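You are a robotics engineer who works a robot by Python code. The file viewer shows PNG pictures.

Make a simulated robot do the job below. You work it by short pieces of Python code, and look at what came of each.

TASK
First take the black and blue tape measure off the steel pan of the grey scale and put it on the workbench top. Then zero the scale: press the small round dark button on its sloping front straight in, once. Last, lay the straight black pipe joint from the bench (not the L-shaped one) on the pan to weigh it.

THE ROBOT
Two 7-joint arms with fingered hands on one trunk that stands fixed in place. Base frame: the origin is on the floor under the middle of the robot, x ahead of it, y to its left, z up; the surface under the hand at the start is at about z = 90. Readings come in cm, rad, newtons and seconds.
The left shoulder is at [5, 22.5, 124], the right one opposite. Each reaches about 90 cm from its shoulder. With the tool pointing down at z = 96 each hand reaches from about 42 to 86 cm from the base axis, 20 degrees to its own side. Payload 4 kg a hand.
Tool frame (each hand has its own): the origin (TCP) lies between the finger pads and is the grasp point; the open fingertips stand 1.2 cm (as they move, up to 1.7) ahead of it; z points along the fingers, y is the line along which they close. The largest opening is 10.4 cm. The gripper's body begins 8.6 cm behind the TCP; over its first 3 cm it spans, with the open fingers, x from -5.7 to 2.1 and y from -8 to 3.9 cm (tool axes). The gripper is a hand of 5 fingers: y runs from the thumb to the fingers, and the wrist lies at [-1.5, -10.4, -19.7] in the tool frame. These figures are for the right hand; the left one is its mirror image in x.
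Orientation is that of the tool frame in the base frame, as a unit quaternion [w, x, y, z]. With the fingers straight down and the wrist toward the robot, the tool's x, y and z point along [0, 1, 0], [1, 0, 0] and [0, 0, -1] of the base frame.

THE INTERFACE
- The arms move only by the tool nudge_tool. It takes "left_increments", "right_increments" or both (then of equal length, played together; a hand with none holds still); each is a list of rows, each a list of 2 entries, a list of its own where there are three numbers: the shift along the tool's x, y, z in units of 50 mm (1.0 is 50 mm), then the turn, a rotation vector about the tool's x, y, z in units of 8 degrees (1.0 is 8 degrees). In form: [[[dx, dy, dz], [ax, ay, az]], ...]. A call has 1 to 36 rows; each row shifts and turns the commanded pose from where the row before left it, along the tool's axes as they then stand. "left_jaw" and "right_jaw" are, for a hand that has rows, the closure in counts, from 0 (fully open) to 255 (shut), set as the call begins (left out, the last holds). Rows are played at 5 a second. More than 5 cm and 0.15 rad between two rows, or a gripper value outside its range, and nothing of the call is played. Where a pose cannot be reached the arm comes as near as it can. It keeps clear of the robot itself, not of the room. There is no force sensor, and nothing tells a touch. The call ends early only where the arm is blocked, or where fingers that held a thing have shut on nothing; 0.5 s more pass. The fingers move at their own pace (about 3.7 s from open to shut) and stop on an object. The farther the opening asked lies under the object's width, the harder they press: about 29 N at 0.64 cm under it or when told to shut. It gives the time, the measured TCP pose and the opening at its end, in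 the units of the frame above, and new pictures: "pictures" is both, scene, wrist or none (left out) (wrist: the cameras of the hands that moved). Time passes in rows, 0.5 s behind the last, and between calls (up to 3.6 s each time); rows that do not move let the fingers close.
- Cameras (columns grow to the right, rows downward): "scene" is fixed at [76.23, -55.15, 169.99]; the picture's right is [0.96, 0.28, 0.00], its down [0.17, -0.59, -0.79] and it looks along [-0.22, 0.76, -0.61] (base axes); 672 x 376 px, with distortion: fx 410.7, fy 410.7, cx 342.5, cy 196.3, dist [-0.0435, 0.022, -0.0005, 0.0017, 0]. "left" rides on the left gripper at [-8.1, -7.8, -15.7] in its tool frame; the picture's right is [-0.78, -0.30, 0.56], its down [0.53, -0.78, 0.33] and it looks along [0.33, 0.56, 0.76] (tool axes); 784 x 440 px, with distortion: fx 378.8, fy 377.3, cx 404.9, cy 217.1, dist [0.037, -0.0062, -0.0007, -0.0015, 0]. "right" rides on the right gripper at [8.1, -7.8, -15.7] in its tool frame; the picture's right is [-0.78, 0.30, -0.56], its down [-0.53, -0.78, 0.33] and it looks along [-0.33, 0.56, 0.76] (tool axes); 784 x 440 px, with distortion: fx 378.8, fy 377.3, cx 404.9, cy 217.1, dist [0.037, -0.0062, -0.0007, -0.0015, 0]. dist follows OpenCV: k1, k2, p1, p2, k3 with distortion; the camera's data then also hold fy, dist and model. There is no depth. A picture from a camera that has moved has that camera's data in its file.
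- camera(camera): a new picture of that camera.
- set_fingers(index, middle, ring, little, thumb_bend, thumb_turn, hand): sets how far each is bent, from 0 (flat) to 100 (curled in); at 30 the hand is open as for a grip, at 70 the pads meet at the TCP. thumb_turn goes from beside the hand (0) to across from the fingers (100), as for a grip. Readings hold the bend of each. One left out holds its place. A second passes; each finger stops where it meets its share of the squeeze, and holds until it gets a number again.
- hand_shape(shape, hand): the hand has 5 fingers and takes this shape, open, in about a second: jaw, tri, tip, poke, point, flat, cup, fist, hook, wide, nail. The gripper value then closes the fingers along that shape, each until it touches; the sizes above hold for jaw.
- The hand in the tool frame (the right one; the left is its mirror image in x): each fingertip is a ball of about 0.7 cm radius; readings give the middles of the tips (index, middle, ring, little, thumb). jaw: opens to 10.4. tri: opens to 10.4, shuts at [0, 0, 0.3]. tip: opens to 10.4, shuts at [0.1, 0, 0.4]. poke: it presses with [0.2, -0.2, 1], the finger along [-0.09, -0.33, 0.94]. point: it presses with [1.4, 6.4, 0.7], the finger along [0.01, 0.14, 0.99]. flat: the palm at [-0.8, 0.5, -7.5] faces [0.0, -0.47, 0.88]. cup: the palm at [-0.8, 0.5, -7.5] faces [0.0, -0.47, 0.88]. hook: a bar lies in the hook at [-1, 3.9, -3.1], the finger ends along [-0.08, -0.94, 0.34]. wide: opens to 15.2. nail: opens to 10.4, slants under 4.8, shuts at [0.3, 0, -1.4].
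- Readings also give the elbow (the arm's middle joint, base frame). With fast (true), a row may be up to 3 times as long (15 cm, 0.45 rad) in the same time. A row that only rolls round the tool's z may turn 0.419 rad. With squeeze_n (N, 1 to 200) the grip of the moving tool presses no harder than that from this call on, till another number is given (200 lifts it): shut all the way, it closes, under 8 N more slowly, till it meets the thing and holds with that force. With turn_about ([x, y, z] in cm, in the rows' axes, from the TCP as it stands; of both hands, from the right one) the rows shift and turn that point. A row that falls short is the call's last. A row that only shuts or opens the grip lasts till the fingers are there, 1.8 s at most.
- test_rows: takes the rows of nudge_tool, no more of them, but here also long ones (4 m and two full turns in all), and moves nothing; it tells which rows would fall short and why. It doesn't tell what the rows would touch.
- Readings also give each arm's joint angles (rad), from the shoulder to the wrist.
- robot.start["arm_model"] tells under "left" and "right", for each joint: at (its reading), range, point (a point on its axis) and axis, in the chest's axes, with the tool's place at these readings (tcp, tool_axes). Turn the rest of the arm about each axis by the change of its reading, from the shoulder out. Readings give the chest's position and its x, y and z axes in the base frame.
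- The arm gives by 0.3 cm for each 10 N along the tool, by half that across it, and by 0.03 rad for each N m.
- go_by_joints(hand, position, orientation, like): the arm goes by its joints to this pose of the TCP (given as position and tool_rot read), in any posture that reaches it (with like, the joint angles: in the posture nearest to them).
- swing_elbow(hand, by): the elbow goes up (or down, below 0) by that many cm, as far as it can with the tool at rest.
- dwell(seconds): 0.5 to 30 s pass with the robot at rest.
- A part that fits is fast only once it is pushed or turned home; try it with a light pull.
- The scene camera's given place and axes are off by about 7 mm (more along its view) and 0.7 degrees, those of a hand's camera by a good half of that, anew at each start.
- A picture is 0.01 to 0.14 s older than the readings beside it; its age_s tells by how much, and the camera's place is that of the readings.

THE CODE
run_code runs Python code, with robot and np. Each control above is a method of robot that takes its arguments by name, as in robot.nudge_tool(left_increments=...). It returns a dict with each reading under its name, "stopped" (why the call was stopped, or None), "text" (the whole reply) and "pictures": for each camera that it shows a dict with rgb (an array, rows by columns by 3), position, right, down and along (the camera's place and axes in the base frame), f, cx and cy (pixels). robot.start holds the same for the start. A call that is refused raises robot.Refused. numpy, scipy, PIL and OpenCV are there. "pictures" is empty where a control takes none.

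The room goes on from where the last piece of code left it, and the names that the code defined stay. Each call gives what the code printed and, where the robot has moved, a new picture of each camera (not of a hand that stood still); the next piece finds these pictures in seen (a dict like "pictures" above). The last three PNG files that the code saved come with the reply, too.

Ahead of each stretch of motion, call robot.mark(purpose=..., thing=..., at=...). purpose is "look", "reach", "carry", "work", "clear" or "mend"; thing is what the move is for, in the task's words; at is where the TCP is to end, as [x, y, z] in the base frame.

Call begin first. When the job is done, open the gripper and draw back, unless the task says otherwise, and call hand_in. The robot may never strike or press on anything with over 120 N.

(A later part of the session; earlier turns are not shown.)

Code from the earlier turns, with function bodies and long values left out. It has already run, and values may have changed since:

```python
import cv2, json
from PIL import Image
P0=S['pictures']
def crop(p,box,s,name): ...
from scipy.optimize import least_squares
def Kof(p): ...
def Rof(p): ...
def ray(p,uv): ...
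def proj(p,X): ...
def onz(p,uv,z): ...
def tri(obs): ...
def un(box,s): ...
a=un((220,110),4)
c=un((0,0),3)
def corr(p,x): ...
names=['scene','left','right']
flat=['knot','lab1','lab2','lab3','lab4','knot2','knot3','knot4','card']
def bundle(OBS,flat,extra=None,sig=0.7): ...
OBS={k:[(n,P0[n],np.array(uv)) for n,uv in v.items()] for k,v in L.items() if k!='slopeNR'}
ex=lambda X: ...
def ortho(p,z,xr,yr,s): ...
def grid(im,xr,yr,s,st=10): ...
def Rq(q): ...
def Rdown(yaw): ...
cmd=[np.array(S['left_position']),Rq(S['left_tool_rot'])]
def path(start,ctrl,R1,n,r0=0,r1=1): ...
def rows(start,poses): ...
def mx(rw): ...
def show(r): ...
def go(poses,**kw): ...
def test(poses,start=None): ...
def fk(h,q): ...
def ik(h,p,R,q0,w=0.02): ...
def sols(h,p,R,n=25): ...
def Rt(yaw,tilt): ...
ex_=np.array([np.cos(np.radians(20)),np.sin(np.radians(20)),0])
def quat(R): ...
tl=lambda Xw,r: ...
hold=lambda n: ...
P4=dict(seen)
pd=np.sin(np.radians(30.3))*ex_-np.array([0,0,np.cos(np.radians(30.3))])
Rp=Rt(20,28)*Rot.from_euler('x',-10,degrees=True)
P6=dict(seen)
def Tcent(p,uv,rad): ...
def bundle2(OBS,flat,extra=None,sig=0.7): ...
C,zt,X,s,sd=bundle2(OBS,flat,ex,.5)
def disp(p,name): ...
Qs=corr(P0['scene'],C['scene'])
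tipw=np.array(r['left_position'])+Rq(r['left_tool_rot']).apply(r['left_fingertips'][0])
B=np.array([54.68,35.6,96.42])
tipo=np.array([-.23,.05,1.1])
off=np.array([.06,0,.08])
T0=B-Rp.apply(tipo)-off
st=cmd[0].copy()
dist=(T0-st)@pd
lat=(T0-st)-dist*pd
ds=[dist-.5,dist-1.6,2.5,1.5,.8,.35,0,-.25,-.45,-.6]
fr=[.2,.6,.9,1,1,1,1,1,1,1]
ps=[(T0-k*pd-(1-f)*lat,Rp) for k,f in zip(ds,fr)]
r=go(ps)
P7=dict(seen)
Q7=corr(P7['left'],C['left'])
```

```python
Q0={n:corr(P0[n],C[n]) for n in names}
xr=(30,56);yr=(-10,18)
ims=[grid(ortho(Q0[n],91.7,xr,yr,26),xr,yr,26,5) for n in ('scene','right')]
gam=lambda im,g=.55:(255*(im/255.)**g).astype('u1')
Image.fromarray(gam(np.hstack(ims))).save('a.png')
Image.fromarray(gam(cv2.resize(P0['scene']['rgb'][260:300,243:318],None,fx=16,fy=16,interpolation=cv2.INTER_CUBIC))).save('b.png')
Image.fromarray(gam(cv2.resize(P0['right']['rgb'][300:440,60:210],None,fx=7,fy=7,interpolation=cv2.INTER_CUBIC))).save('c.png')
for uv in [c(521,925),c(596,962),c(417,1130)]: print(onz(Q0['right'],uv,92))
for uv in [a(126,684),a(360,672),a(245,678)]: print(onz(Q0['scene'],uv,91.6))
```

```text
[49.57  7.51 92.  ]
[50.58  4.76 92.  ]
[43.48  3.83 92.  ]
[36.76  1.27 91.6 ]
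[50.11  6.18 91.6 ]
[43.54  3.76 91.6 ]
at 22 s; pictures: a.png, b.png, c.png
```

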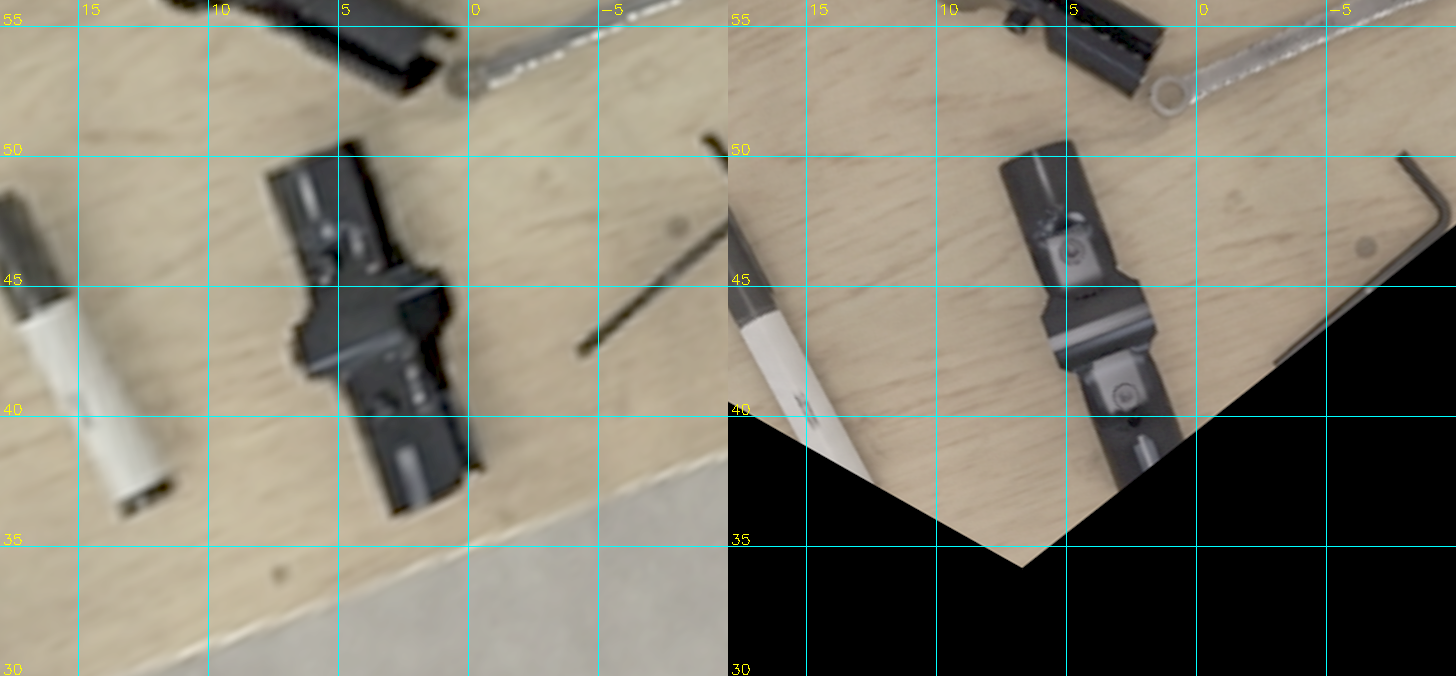

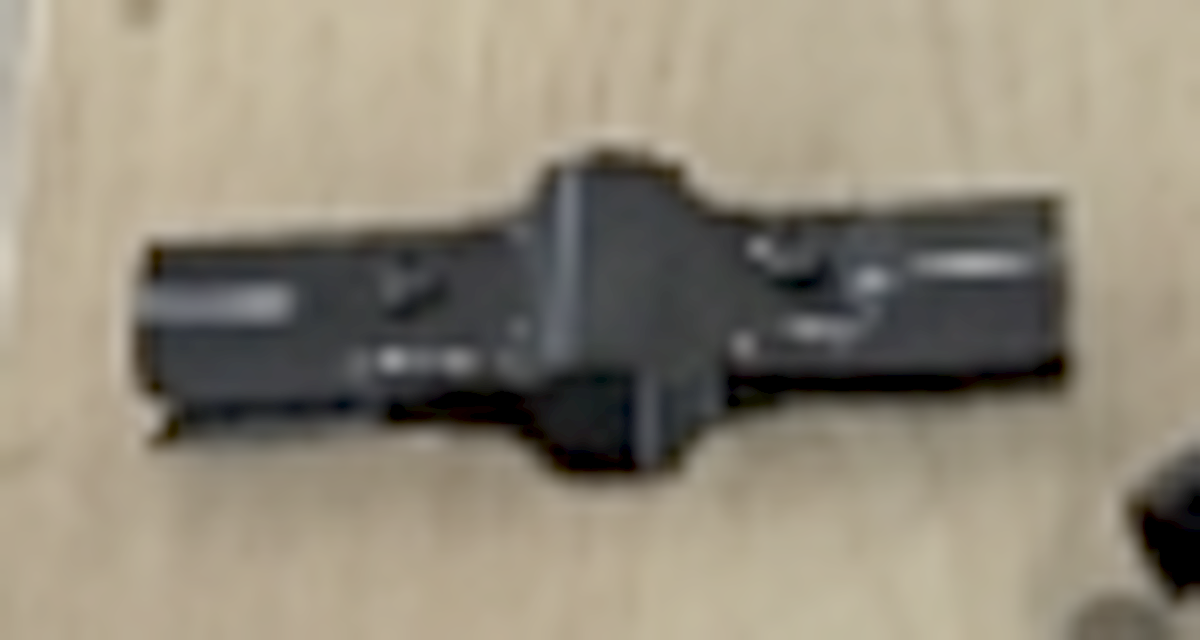

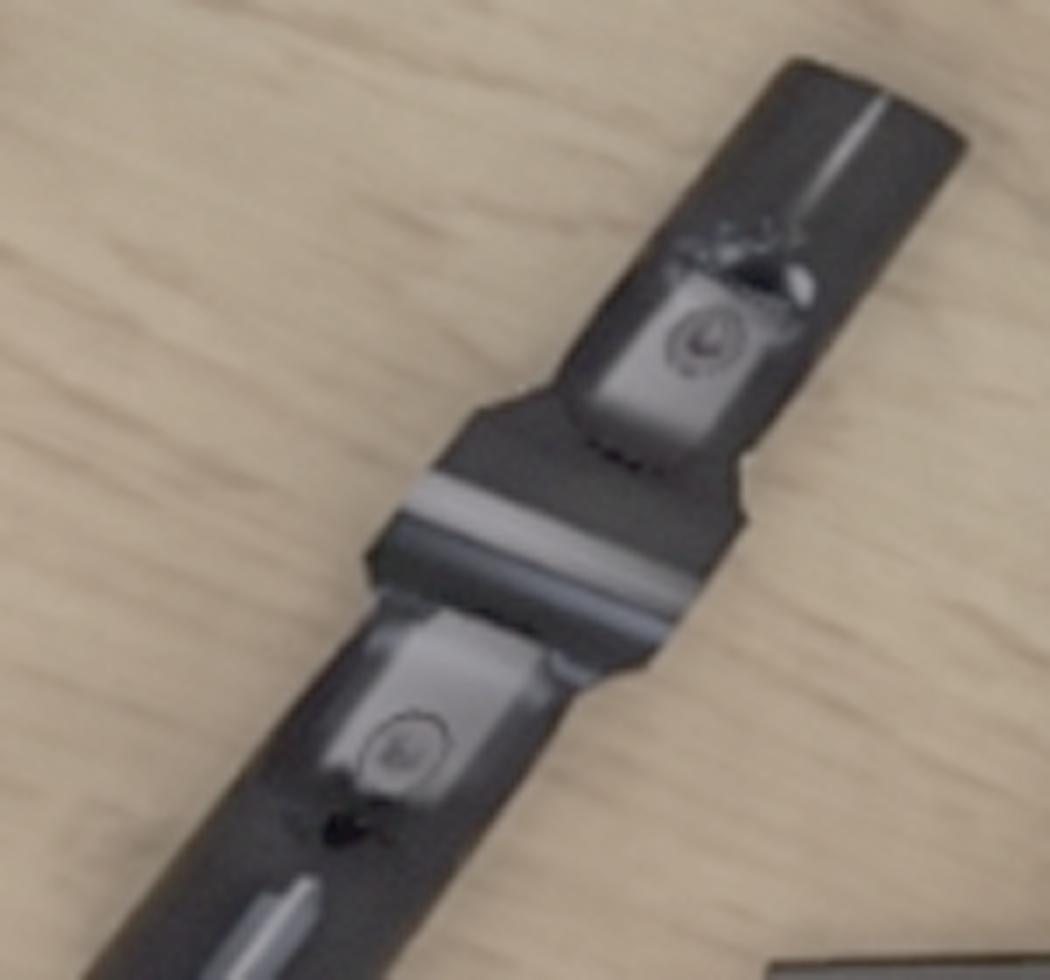

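```python
Rj=Rdown(20.2);J=np.array([43.45,3.75,92.0])-.25*ex_
st=cmd[0].copy()
ps=path(cmd,[st-6*pd,st-11*pd,(46,22,107),J+[0,0,15],J+[0,0,8]],Rj,18,.25,.95)
print(np.array([p for p,_ in ps]),mx(rows(cmd,ps)))
t=robot.test_rows(left_increments=rows(cmd,ps+[(J,Rj)]))['text'];print(t)
if t.startswith('every row'):
    robot.mark(purpose='reach',thing='straight black pipe joint',at=J.tolist())
    r=go(ps)
    if r['stopped'] is None:
        r=robot.hand_shape(shape='jaw',hand='left');show(r)
```

```text
[[ 54.37  35.76  97.19]
 [ 53.87  35.57  98.08]
 [ 53.1   35.19  99.45]
 [ 52.06  34.38 101.12]
 [ 50.88  32.85 102.76]
 [ 49.71  30.56 104.06]
 [ 48.63  27.76 104.95]
 [ 47.66  24.66 105.51]
 [ 46.77  21.4  105.78]
 [ 45.98  18.11 105.82]
 [ 45.28  14.89 105.64]
 [ 44.66  11.85 105.24]
 [ 44.14   9.08 104.61]
 [ 43.72   6.73 103.74]
 [ 43.42   4.96 102.61]
 [ 43.26   3.97 101.35]
 [ 43.22   3.68 100.36]
 [ 43.22   3.66 100.  ]] (np.float64(3.385136735303224), np.float64(0.06147264522187002))
every row is in reach
left fingertips at the last pose, as now bent (base frame): [[43.0, 3.7, 91.7], [43.9, 4.3, 96.7], [45.3, 5.1, 97.5], [46.5, 5.8, 98.1], [42.5, 3.8, 96.1]]
stopped None t 26.5 pos [43.21, 3.5, 100.02] cmd [ 43.22   3.66 100.  ] rot err deg [ 0.13 -0.09 -0.28]
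w 0.01 bend [71.0, 93.0, 95.0, 96.0, 100.0, 100.0] tips [[-0.17, 0.12, 0.27], [0.95, -0.4, -4.67], [2.5, -0.71, -5.51], [3.81, -0.95, -6.19], [-0.63, -0.44, -4.15]]
q [1.073, 0.709, -1.127, 2.105, 1.258, -1.196, 0.052] elbow [30.0, 43.55, 111.28]
stopped None t 27.4 pos [43.22, 3.52, 100.01] cmd [ 43.22   3.66 100.  ] rot err deg [ 0.11  0.02 -0.16]
w 9.27 bend [33.0, 36.0, 37.0, 42.0, 35.0, 98.0] tips [[-0.49, 5.36, 0.34], [1.09, 5.2, 0.45], [2.65, 5.05, 0.25], [4.43, 4.62, -1.42], [-0.04, -5.58, 0.15]]
q [1.072, 0.71, -1.127, 2.105, 1.258, -1.196, 0.052] elbow [30.0, 43.55, 111.28]
at 27 s; pictures: scene, left
```

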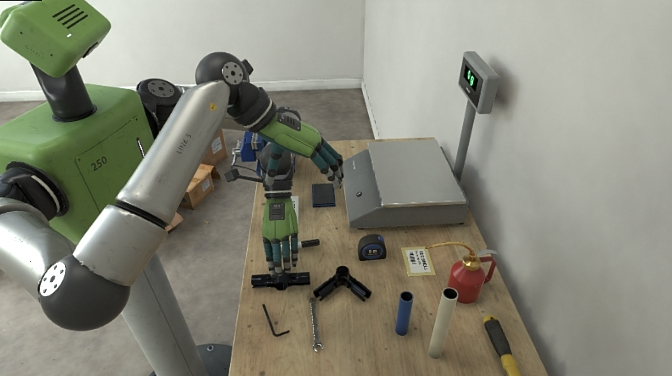

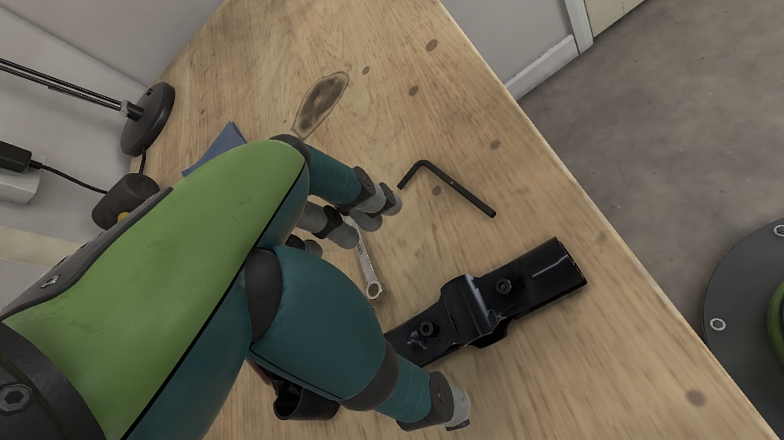

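```python
P8=dict(seen)
Image.fromarray(gam(cv2.resize(P8['left']['rgb'][150:380,350:610],None,fx=5,fy=5,interpolation=cv2.INTER_CUBIC))).save('a.png')
Q8=corr(P8['left'],C['left'])
ims=[grid(ortho(q_,91.7,xr,yr,26),xr,yr,26,5) for q_ in (Q8,Q0['right'])]
Image.fromarray(gam(np.hstack(ims))).save('b.png')
for k in ['hex','ring','knot3']: print(k,proj(Q8,X[k]))
crop(P8['scene'],(210,90,330,210),8,'c.png')
```

```text
hex [[400.22 188.29]]
ring [[376.09 292.62]]
knot3 [[437.21 191.44]]
at 27 s; pictures: a.png, b.png, c.png
```

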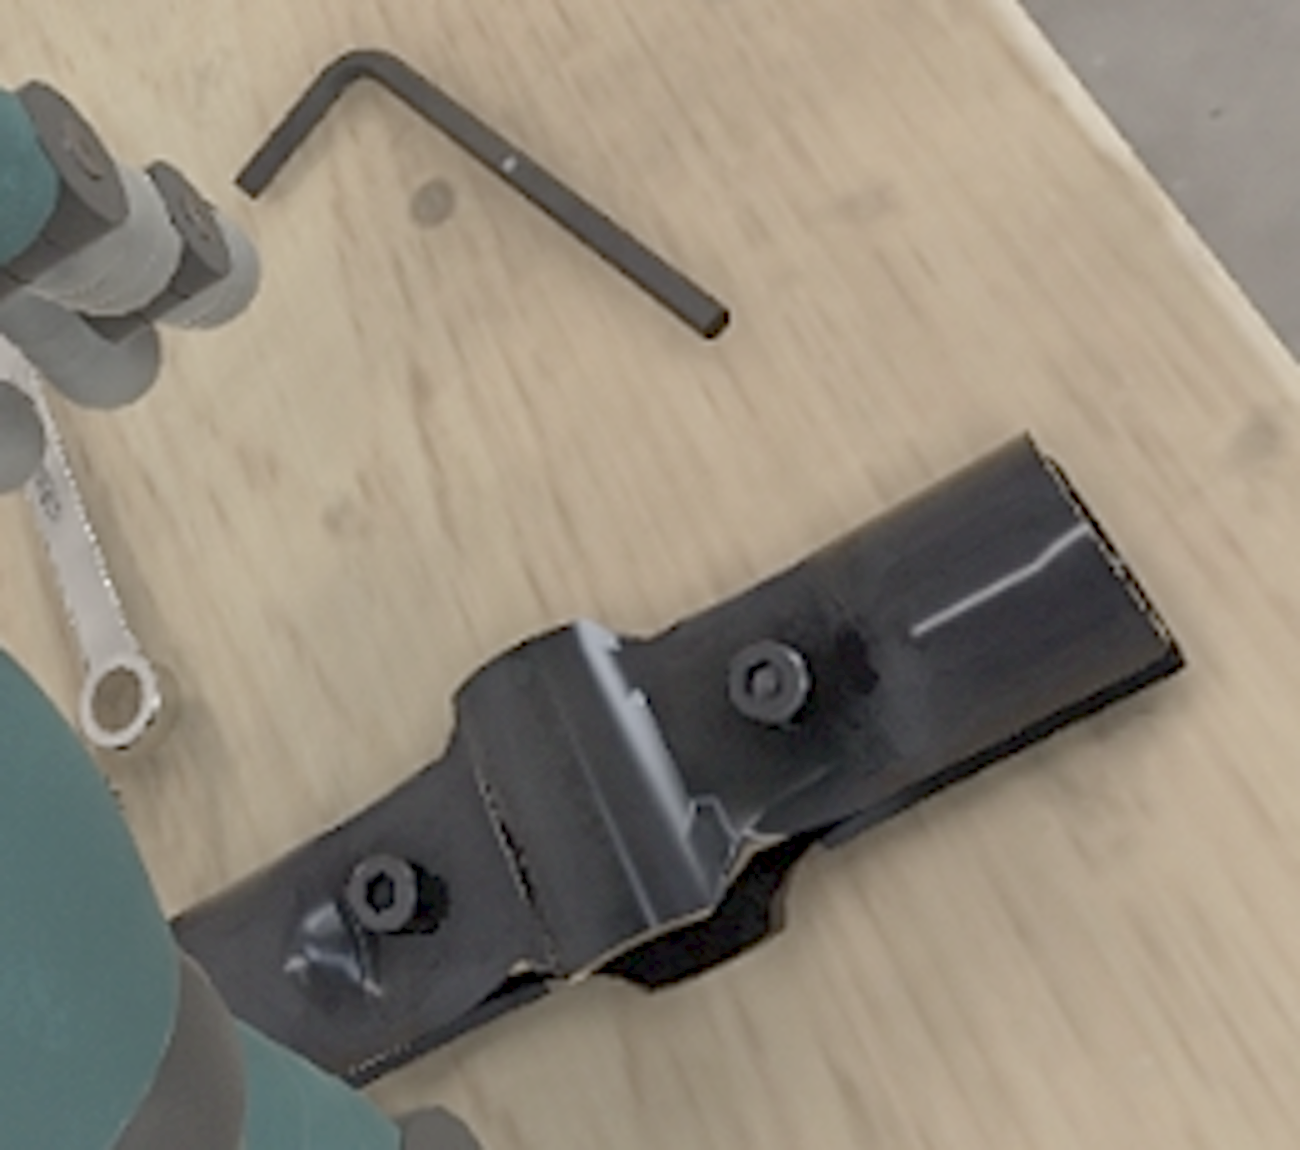

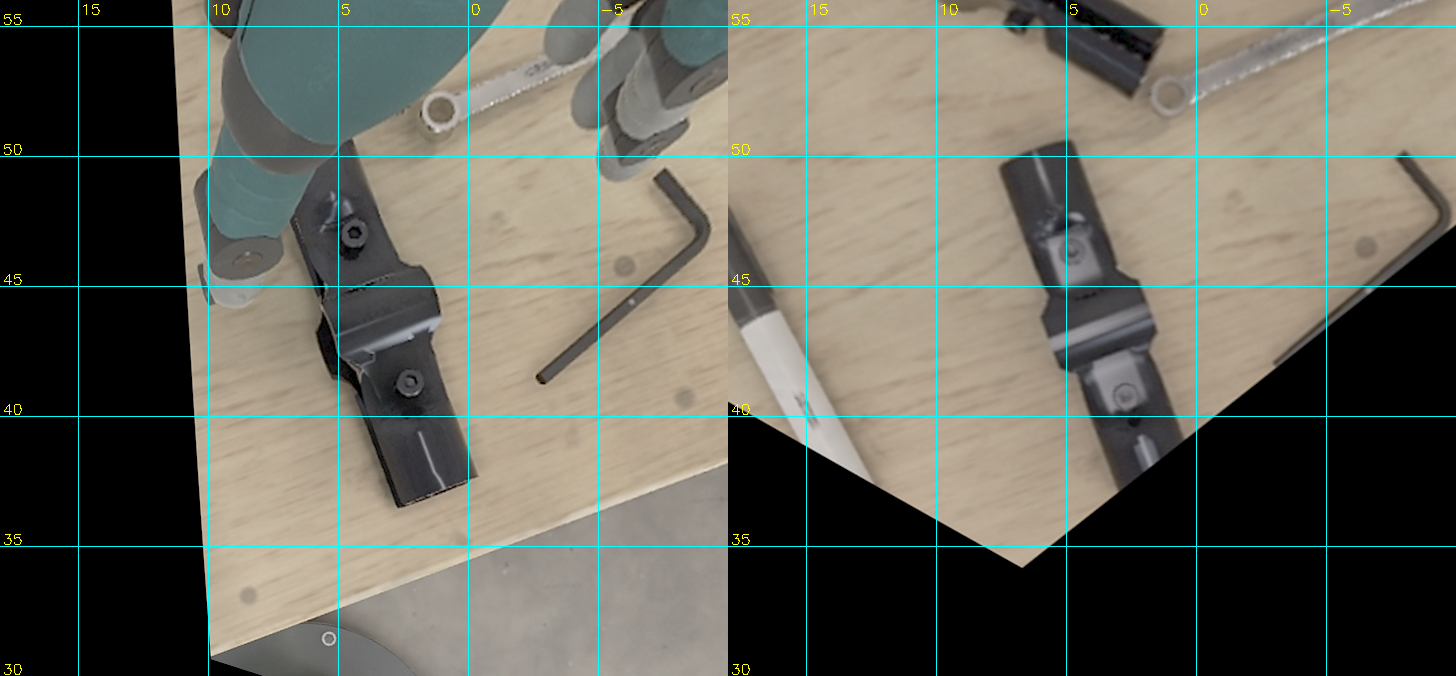

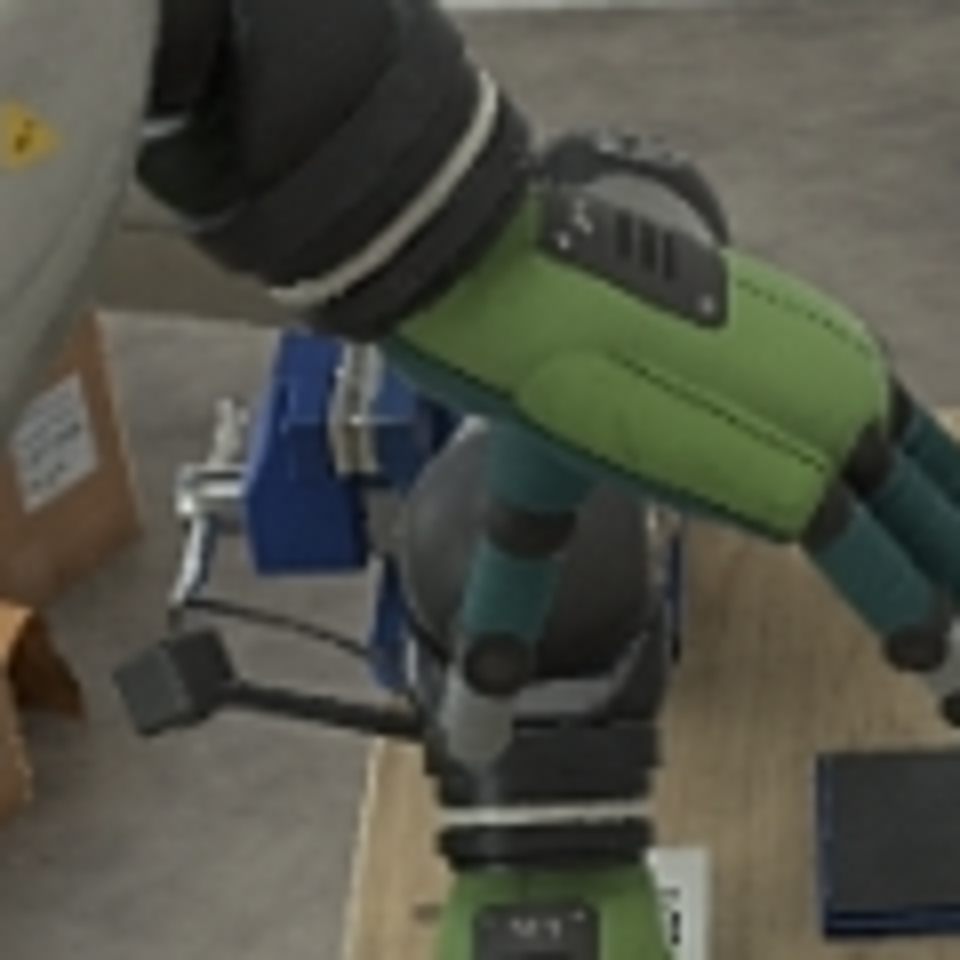

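```python
k8=un((350,150),5);kr=un((60,300),7)
for k,uv in {'hex':k8(243,190),'ring':k8(119,702),'knot3':k8(433,201)}.items(): OBS[k].append(('left',P8['left'],np.array(uv)))
OBS['bolt1']=[('left',P8['left'],np.array(k8(768,682))),('right',P0['right'],np.array(kr(404,752)))]
OBS['bolt2']=[('left',P8['left'],np.array(k8(382,892))),('right',P0['right'],np.array(kr(708,340)))]
C,zt,X,s,sd=bundle2(OBS,flat,ex,.5)
print(C,zt,sd[18],s.cost);print(X['bolt1'],X['bolt2'],X['panNR'],X['panNL'],X['panFR'])
mid=(X['bolt1']+X['bolt2'])/2;print(mid)
J=np.array([mid[0],mid[1],max(zt,90.0)+1.9])-.25*ex_;print(J)
if np.linalg.norm(J[:2]-cmd[0][:2])<.6 and J[2]<92.4:
    ps=path(cmd,[J+[0,0,4],J],Rj,8)
    robot.mark(purpose='reach',thing='straight black pipe joint',at=J.tolist())
    r=go(ps,left_jaw=90)
```

```text
{'scene': array([ 0.28, -0.03,  0.39, -0.86,  0.04,  0.08]), 'left': array([ 0.03,  0.37,  0.85,  0.03,  0.24, -0.56]), 'right': array([ 0.3 ,  0.43, -0.09, -0.33, -0.26, -0.01])} 89.82593308520526 0.227232891659074 19.187093042645547
[40.84  2.59 92.81] [46.29  4.61 92.82] [62.9  28.43 99.88] [51.91 57.83 99.88] [84.11 36.14 99.86]
[43.57  3.6  92.82]
[43.33  3.52 91.9 ]
stopped None t 29.4 pos [43.21, 3.61, 91.88] cmd [43.33  3.52 91.9 ] rot err deg [ 0.02 -0.11 -0.28]
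w 6.82 bend [44.0, 44.0, 44.0, 46.0, 44.0, 99.0] tips [[-0.61, 4.15, 0.45], [1.13, 4.13, 0.42], [2.66, 4.11, 0.03], [4.28, 4.02, -1.2], [-0.08, -4.16, 0.3]]
q [0.927, 0.707, -1.203, 2.033, 1.119, -1.059, -0.023] elbow [27.79, 43.93, 107.86]
at 29 s; pictures: scene, left
```

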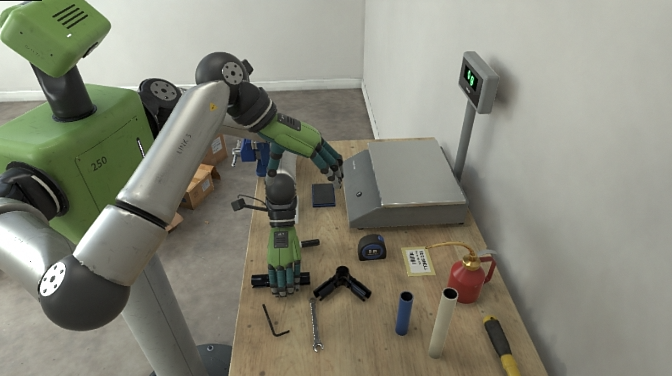

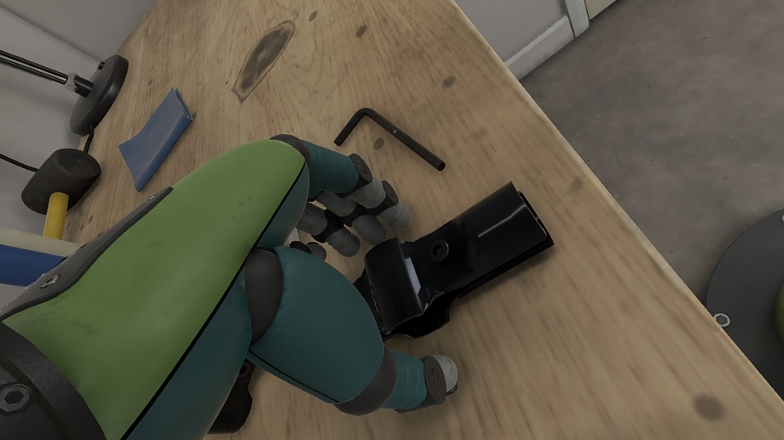

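```python
P9=dict(seen)
r=go(hold(1),left_jaw=255,squeeze_n=20,pictures='wrist')
Image.fromarray(gam(np.hstack([cv2.resize(p['rgb'][150:420,300:580],None,fx=2.8,fy=2.8,interpolation=cv2.INTER_CUBIC) for p in (P9['left'],r['pictures']['left'])]))).save('a.png')
```

```text
stopped None t 31.5 pos [43.21, 3.6, 91.88] cmd [43.33  3.52 91.9 ] rot err deg [ 0.02 -0.11 -0.28]
w 3.4 bend [57.0, 58.0, 62.0, 46.0, 56.0, 100.0] tips [[-0.57, 2.41, 0.41], [1.11, 2.32, 0.37], [2.69, 1.79, 0.02], [4.16, 4.05, -1.22], [-0.1, -2.55, 0.28]]
q [0.925, 0.709, -1.203, 2.033, 1.119, -1.059, -0.023] elbow [27.7, 43.78, 107.87]
at 32 s; pictures: scene, left, a.png
```

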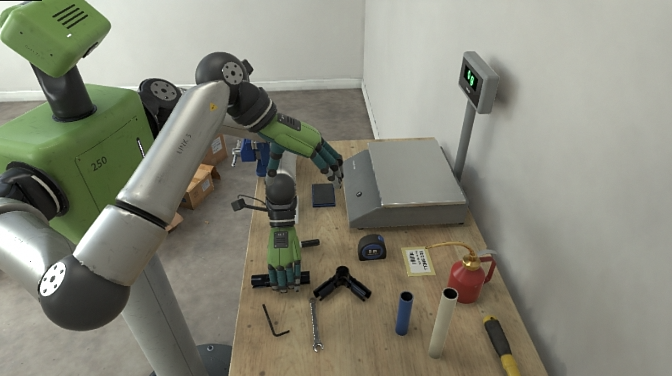

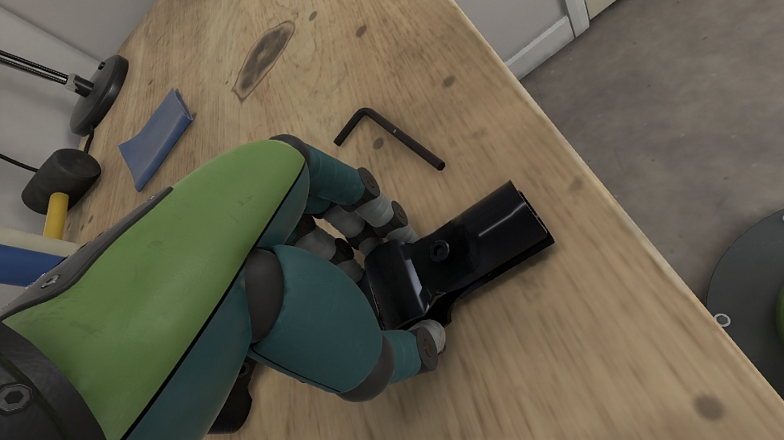

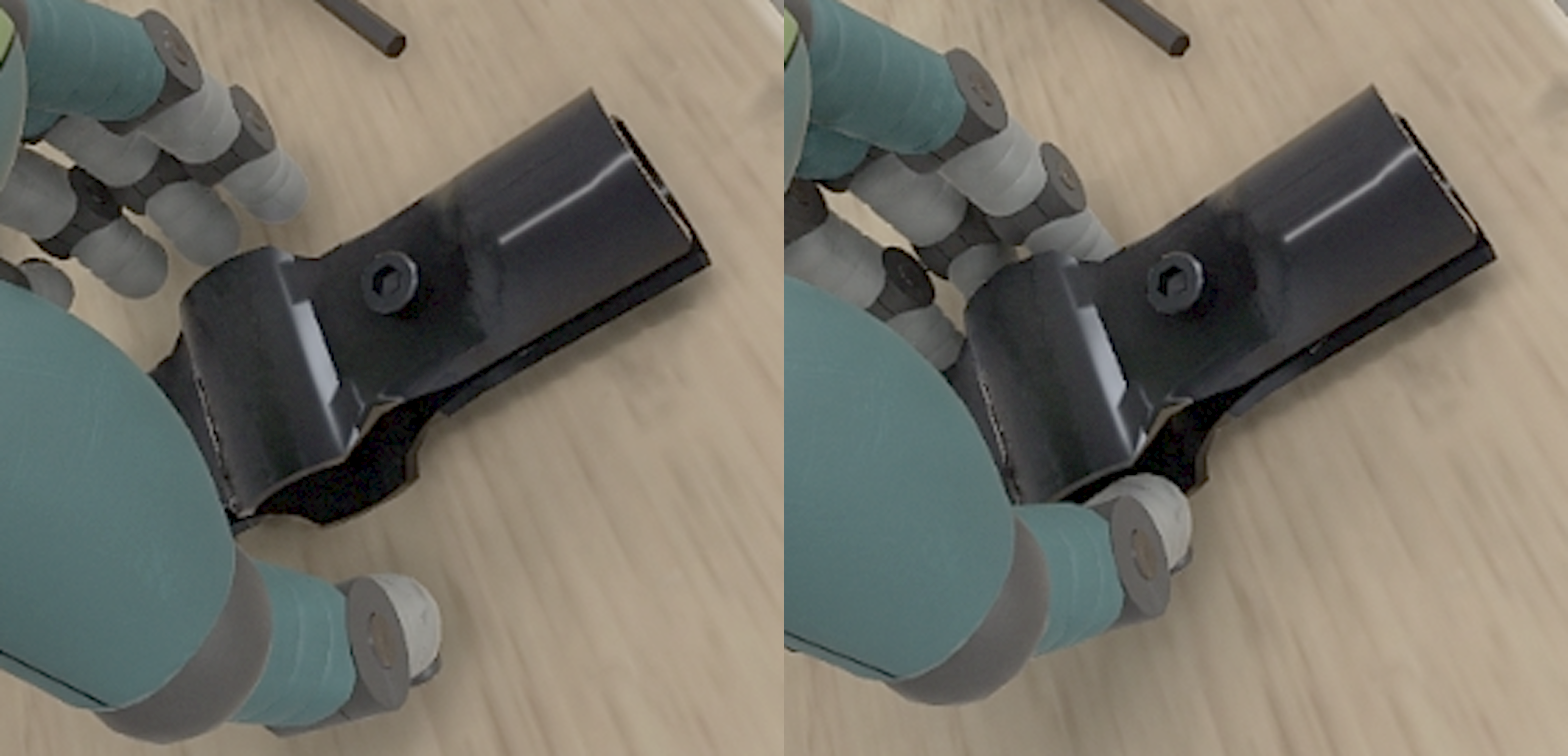

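```python
P10=dict(seen)
pc=(X['panNL']+X['panFR'])/2;Rl=Rdown(105)
E=np.array([pc[0],pc[1],cmd[0][2]+10.15])-.6*ex_;print(E)
st=cmd[0].copy()
ps=path(cmd,[st+[0,0,12],st+[0,2,22],(56,28,110),E+[-1,-2,12],E+[0,0,7],E+[0,0,1.3]],Rl,26,.25,.9)
print(np.array([p for p,_ in ps]),mx(rows(cmd,ps)))
t=robot.test_rows(left_increments=rows(cmd,ps+[(E,Rl)]))['text'];print(t)
if t.startswith('every row'):
    robot.mark(purpose='carry',thing='straight black pipe joint',at=E.tolist())
    r=go(ps)
```

```text
[ 67.45  46.78 102.05]
[[ 43.33   3.52  92.18]
 [ 43.33   3.52  92.98]
 [ 43.34   3.56  94.27]
 [ 43.38   3.69  95.99]
 [ 43.5    4.01  98.09]
 [ 43.79   4.69 100.45]
 [ 44.38   5.94 102.85]
 [ 45.33   7.84 105.03]
 [ 46.6   10.27 106.79]
 [ 48.09  13.06 108.14]
 [ 49.73  16.06 109.15]
 [ 51.47  19.2  109.9 ]
 [ 53.27  22.39 110.43]
 [ 55.09  25.6  110.78]
 [ 56.91  28.77 110.98]
 [ 58.7   31.86 111.04]
 [ 60.43  34.83 110.96]
 [ 62.08  37.64 110.72]
 [ 63.61  40.24 110.29]
 [ 64.98  42.57 109.63]
 [ 66.13  44.51 108.63]
 [ 66.93  45.88 107.24]
 [ 67.31  46.54 105.7 ]
 [ 67.43  46.74 104.43]
 [ 67.45  46.78 103.63]
 [ 67.45  46.78 103.35]] (np.float64(3.7046879118308738), np.float64(0.13083855795173002))
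every row is in reach
left fingertips at the last pose, as now bent (base frame): [[69.9, 46.8, 101.6], [69.4, 48.4, 101.6], [68.5, 49.8, 102.0], [70.3, 51.9, 103.2], [64.9, 46.0, 101.7]]
stopped None t 37.1 pos [67.37, 46.75, 103.3] cmd [ 67.45  46.78 103.35] rot err deg [ 0.25 -0.05 -0.05]
w 3.25 bend [58.0, 57.0, 61.0, 52.0, 56.0, 100.0] tips [[-0.68, 2.26, 0.42], [1.13, 2.41, 0.35], [2.81, 1.89, -0.05], [4.24, 3.32, -1.21], [0.01, -2.64, 0.4]]
q [1.19, 0.981, -0.984, 1.292, 0.983, -1.192, 0.513] elbow [24.85, 50.69, 117.49]
at 37 s; pictures: scene, left
```

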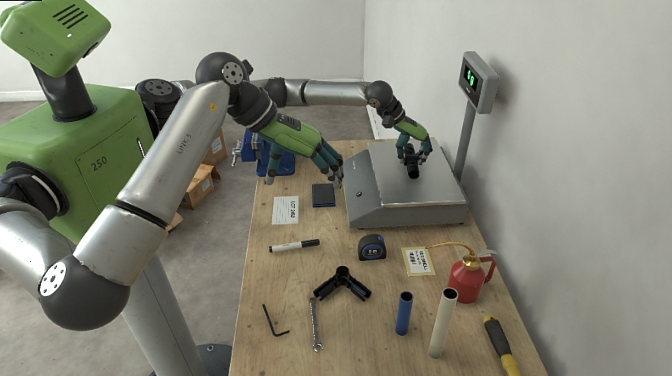

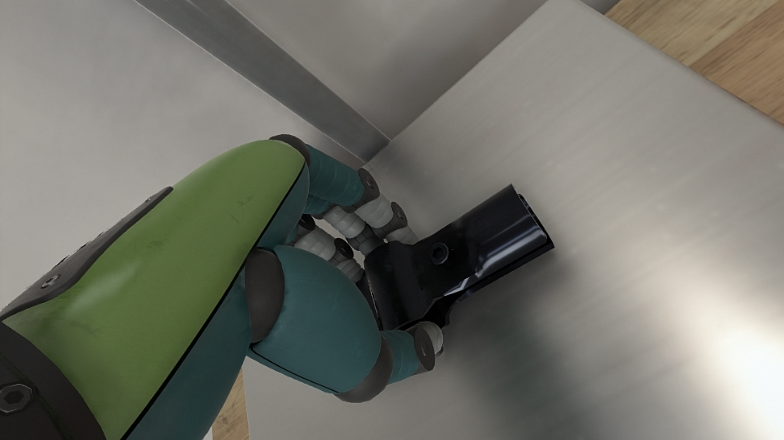

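```python
r=go(path(cmd,[E],Rl,4),pictures='scene')
disp(r['pictures']['scene'],'a.png');
```

```text
stopped None t 38.3 pos [67.34, 46.94, 102.16] cmd [ 67.45  46.78 102.05] rot err deg [ 0.27 -0.21 -0.05]
w 3.23 bend [58.0, 58.0, 61.0, 55.0, 56.0, 100.0] tips [[-0.68, 2.26, 0.42], [1.07, 2.26, 0.38], [2.81, 1.89, -0.05], [4.31, 2.87, -1.25], [-0.02, -2.57, 0.28]]
q [1.168, 0.983, -0.984, 1.29, 0.977, -1.166, 0.517] elbow [24.48, 50.78, 116.74]
at 38 s; pictures: scene, left, a.png
```

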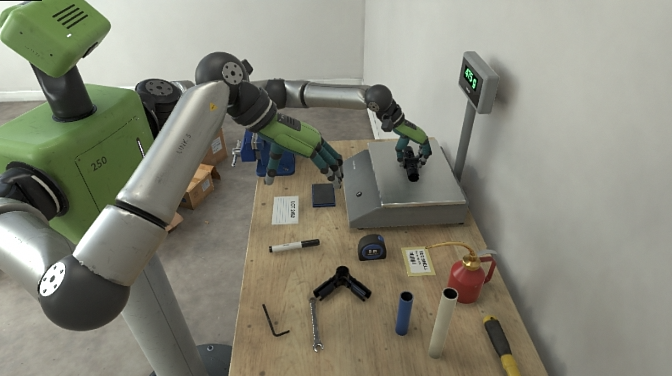

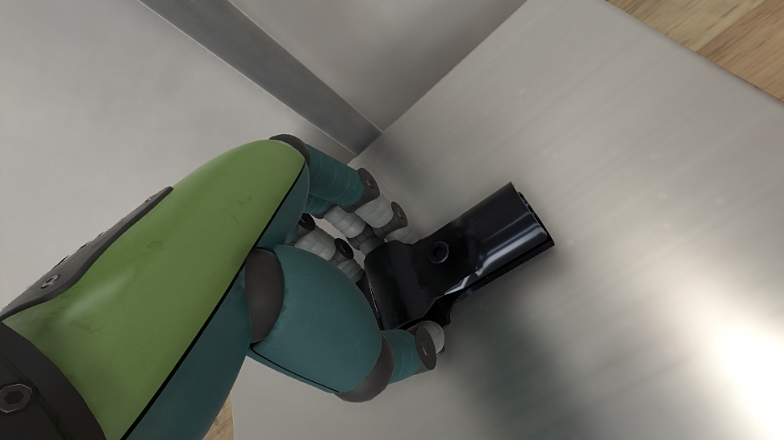

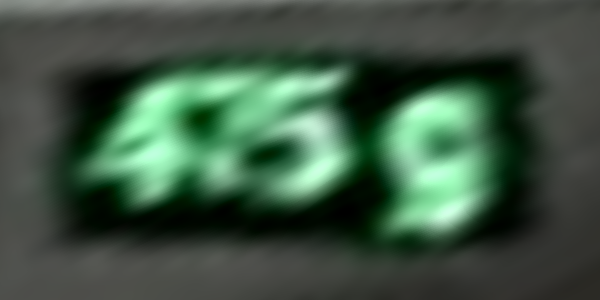

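```python
F=np.array([55,42,117.])
ps=path(cmd,[E+[0,0,9],E+[-3,-1,13],F],Rl,12)
t=robot.test_rows(left_increments=rows(cmd,ps))['text'];print(t,mx(rows(cmd,ps)))
robot.mark(purpose='clear',thing='straight black pipe joint',at=F.tolist())
r=go(hold(1),left_jaw=75)
if r['left_width']>6 and t.startswith('every row'):
    r=go(ps,left_jaw=0,pictures='both')
    pf=r['pictures'];disp(pf['scene'],'a.png');crop(pf['scene'],(220,110,560,376),4,'b.png')
    df=np.abs(pf['scene']['rgb'].astype(int)-P0['scene']['rgb']).max(2);Image.fromarray(cv2.resize(np.clip(df*3,0,255).astype('u1'),None,fx=2,fy=2)).save('c.png')
```

```text
every row is in reach
left fingertips at the last pose, as now bent (base frame): [[57.3, 42.0, 116.6], [56.9, 43.6, 116.6], [56.1, 45.2, 117.0], [56.6, 46.9, 118.2], [52.4, 41.3, 116.7]] (np.float64(2.7794359677628084), np.float64(0.0))
stopped None t 39.7 pos [67.37, 46.82, 102.0] cmd [ 67.45  46.78 102.05] rot err deg [ 0.25 -0.05 -0.05]
w 7.41 bend [42.0, 42.0, 42.0, 43.0, 42.0, 99.0] tips [[-0.58, 4.47, 0.41], [1.1, 4.26, 0.36], [2.78, 4.42, 0.08], [4.26, 4.53, -1.33], [-0.02, -4.51, 0.38]]
q [1.164, 0.981, -0.984, 1.288, 0.976, -1.164, 0.517] elbow [24.64, 50.75, 116.76]
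stopped None t 42.5 pos [54.86, 42.18, 116.98] cmd [ 55.  42. 117.] rot err deg [ 0.27 -0.21 -0.05]
w 9.86 bend [30.0, 30.0, 30.0, 33.0, 34.0, 97.0] tips [[-0.55, 5.83, 0.3], [1.15, 5.82, 0.41], [2.86, 5.98, -0.01], [4.18, 5.45, -1.84], [0.02, -6.06, 0.11]]
q [1.344, 1.225, -0.906, 1.808, 1.14, -1.557, 0.719] elbow [18.16, 55.0, 122.45]
at 43 s; pictures: scene, left, a.png, b.png, c.png
```

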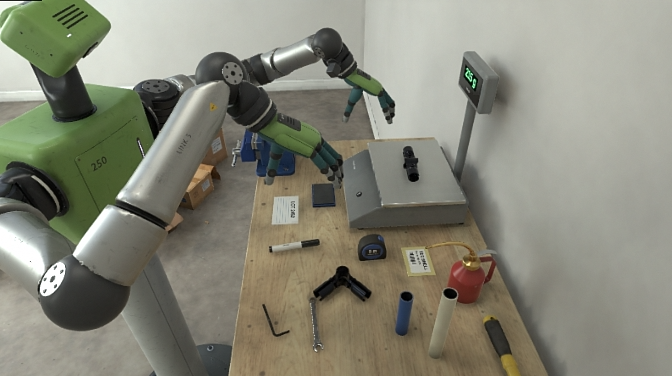

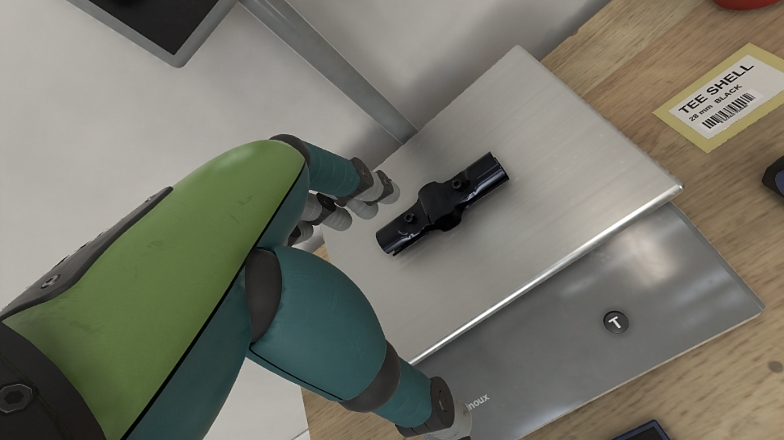

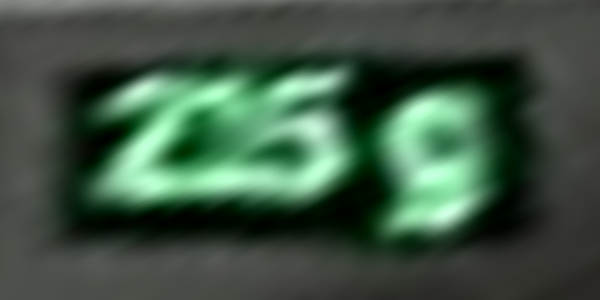

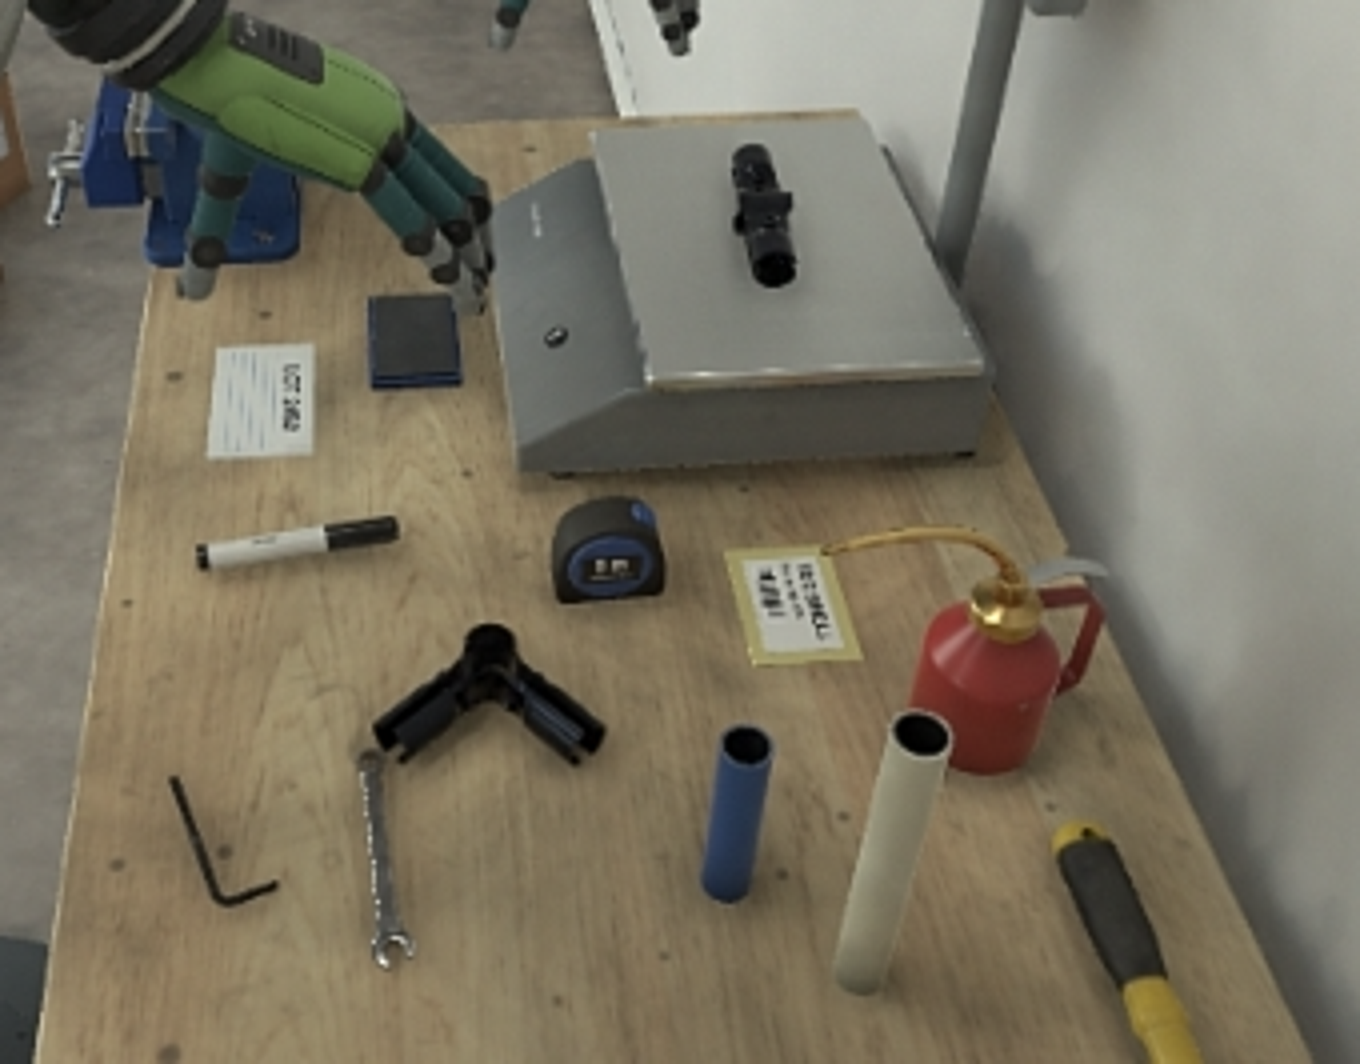

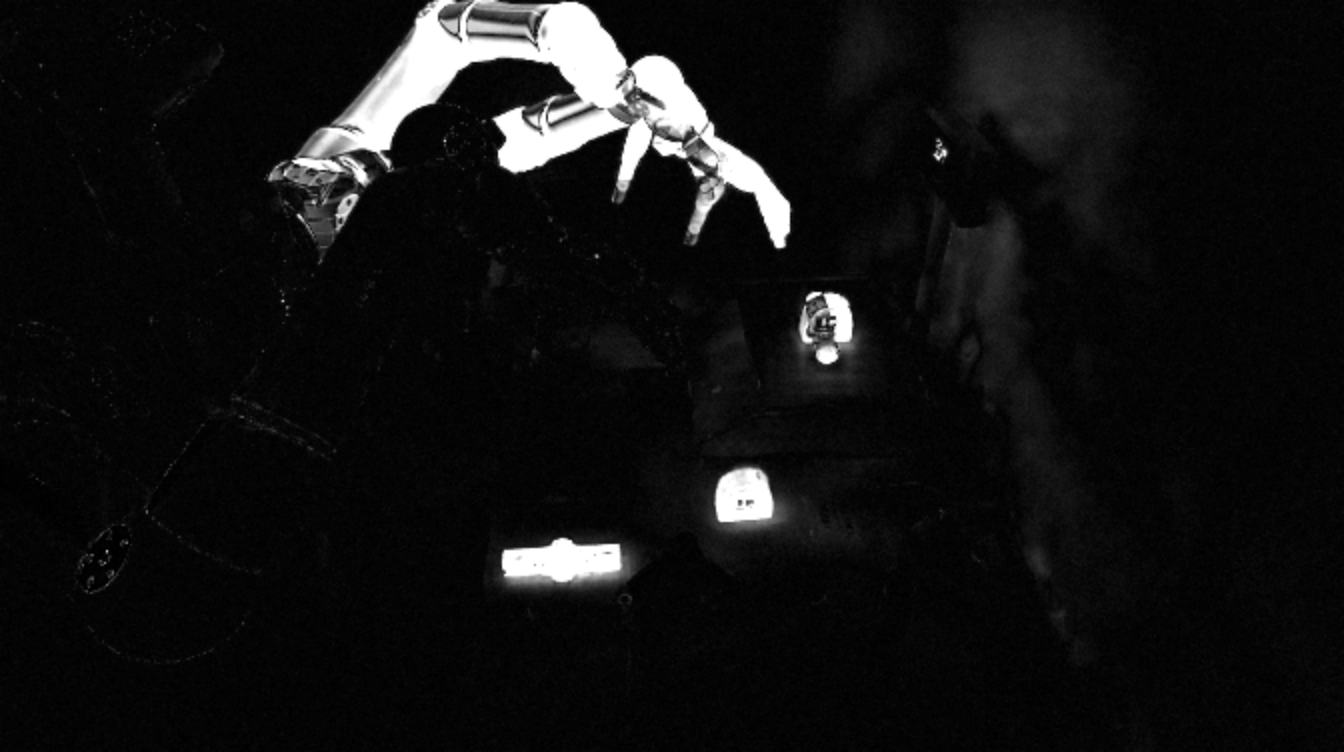

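Request:
hand_in()

```text
Handed in.
```

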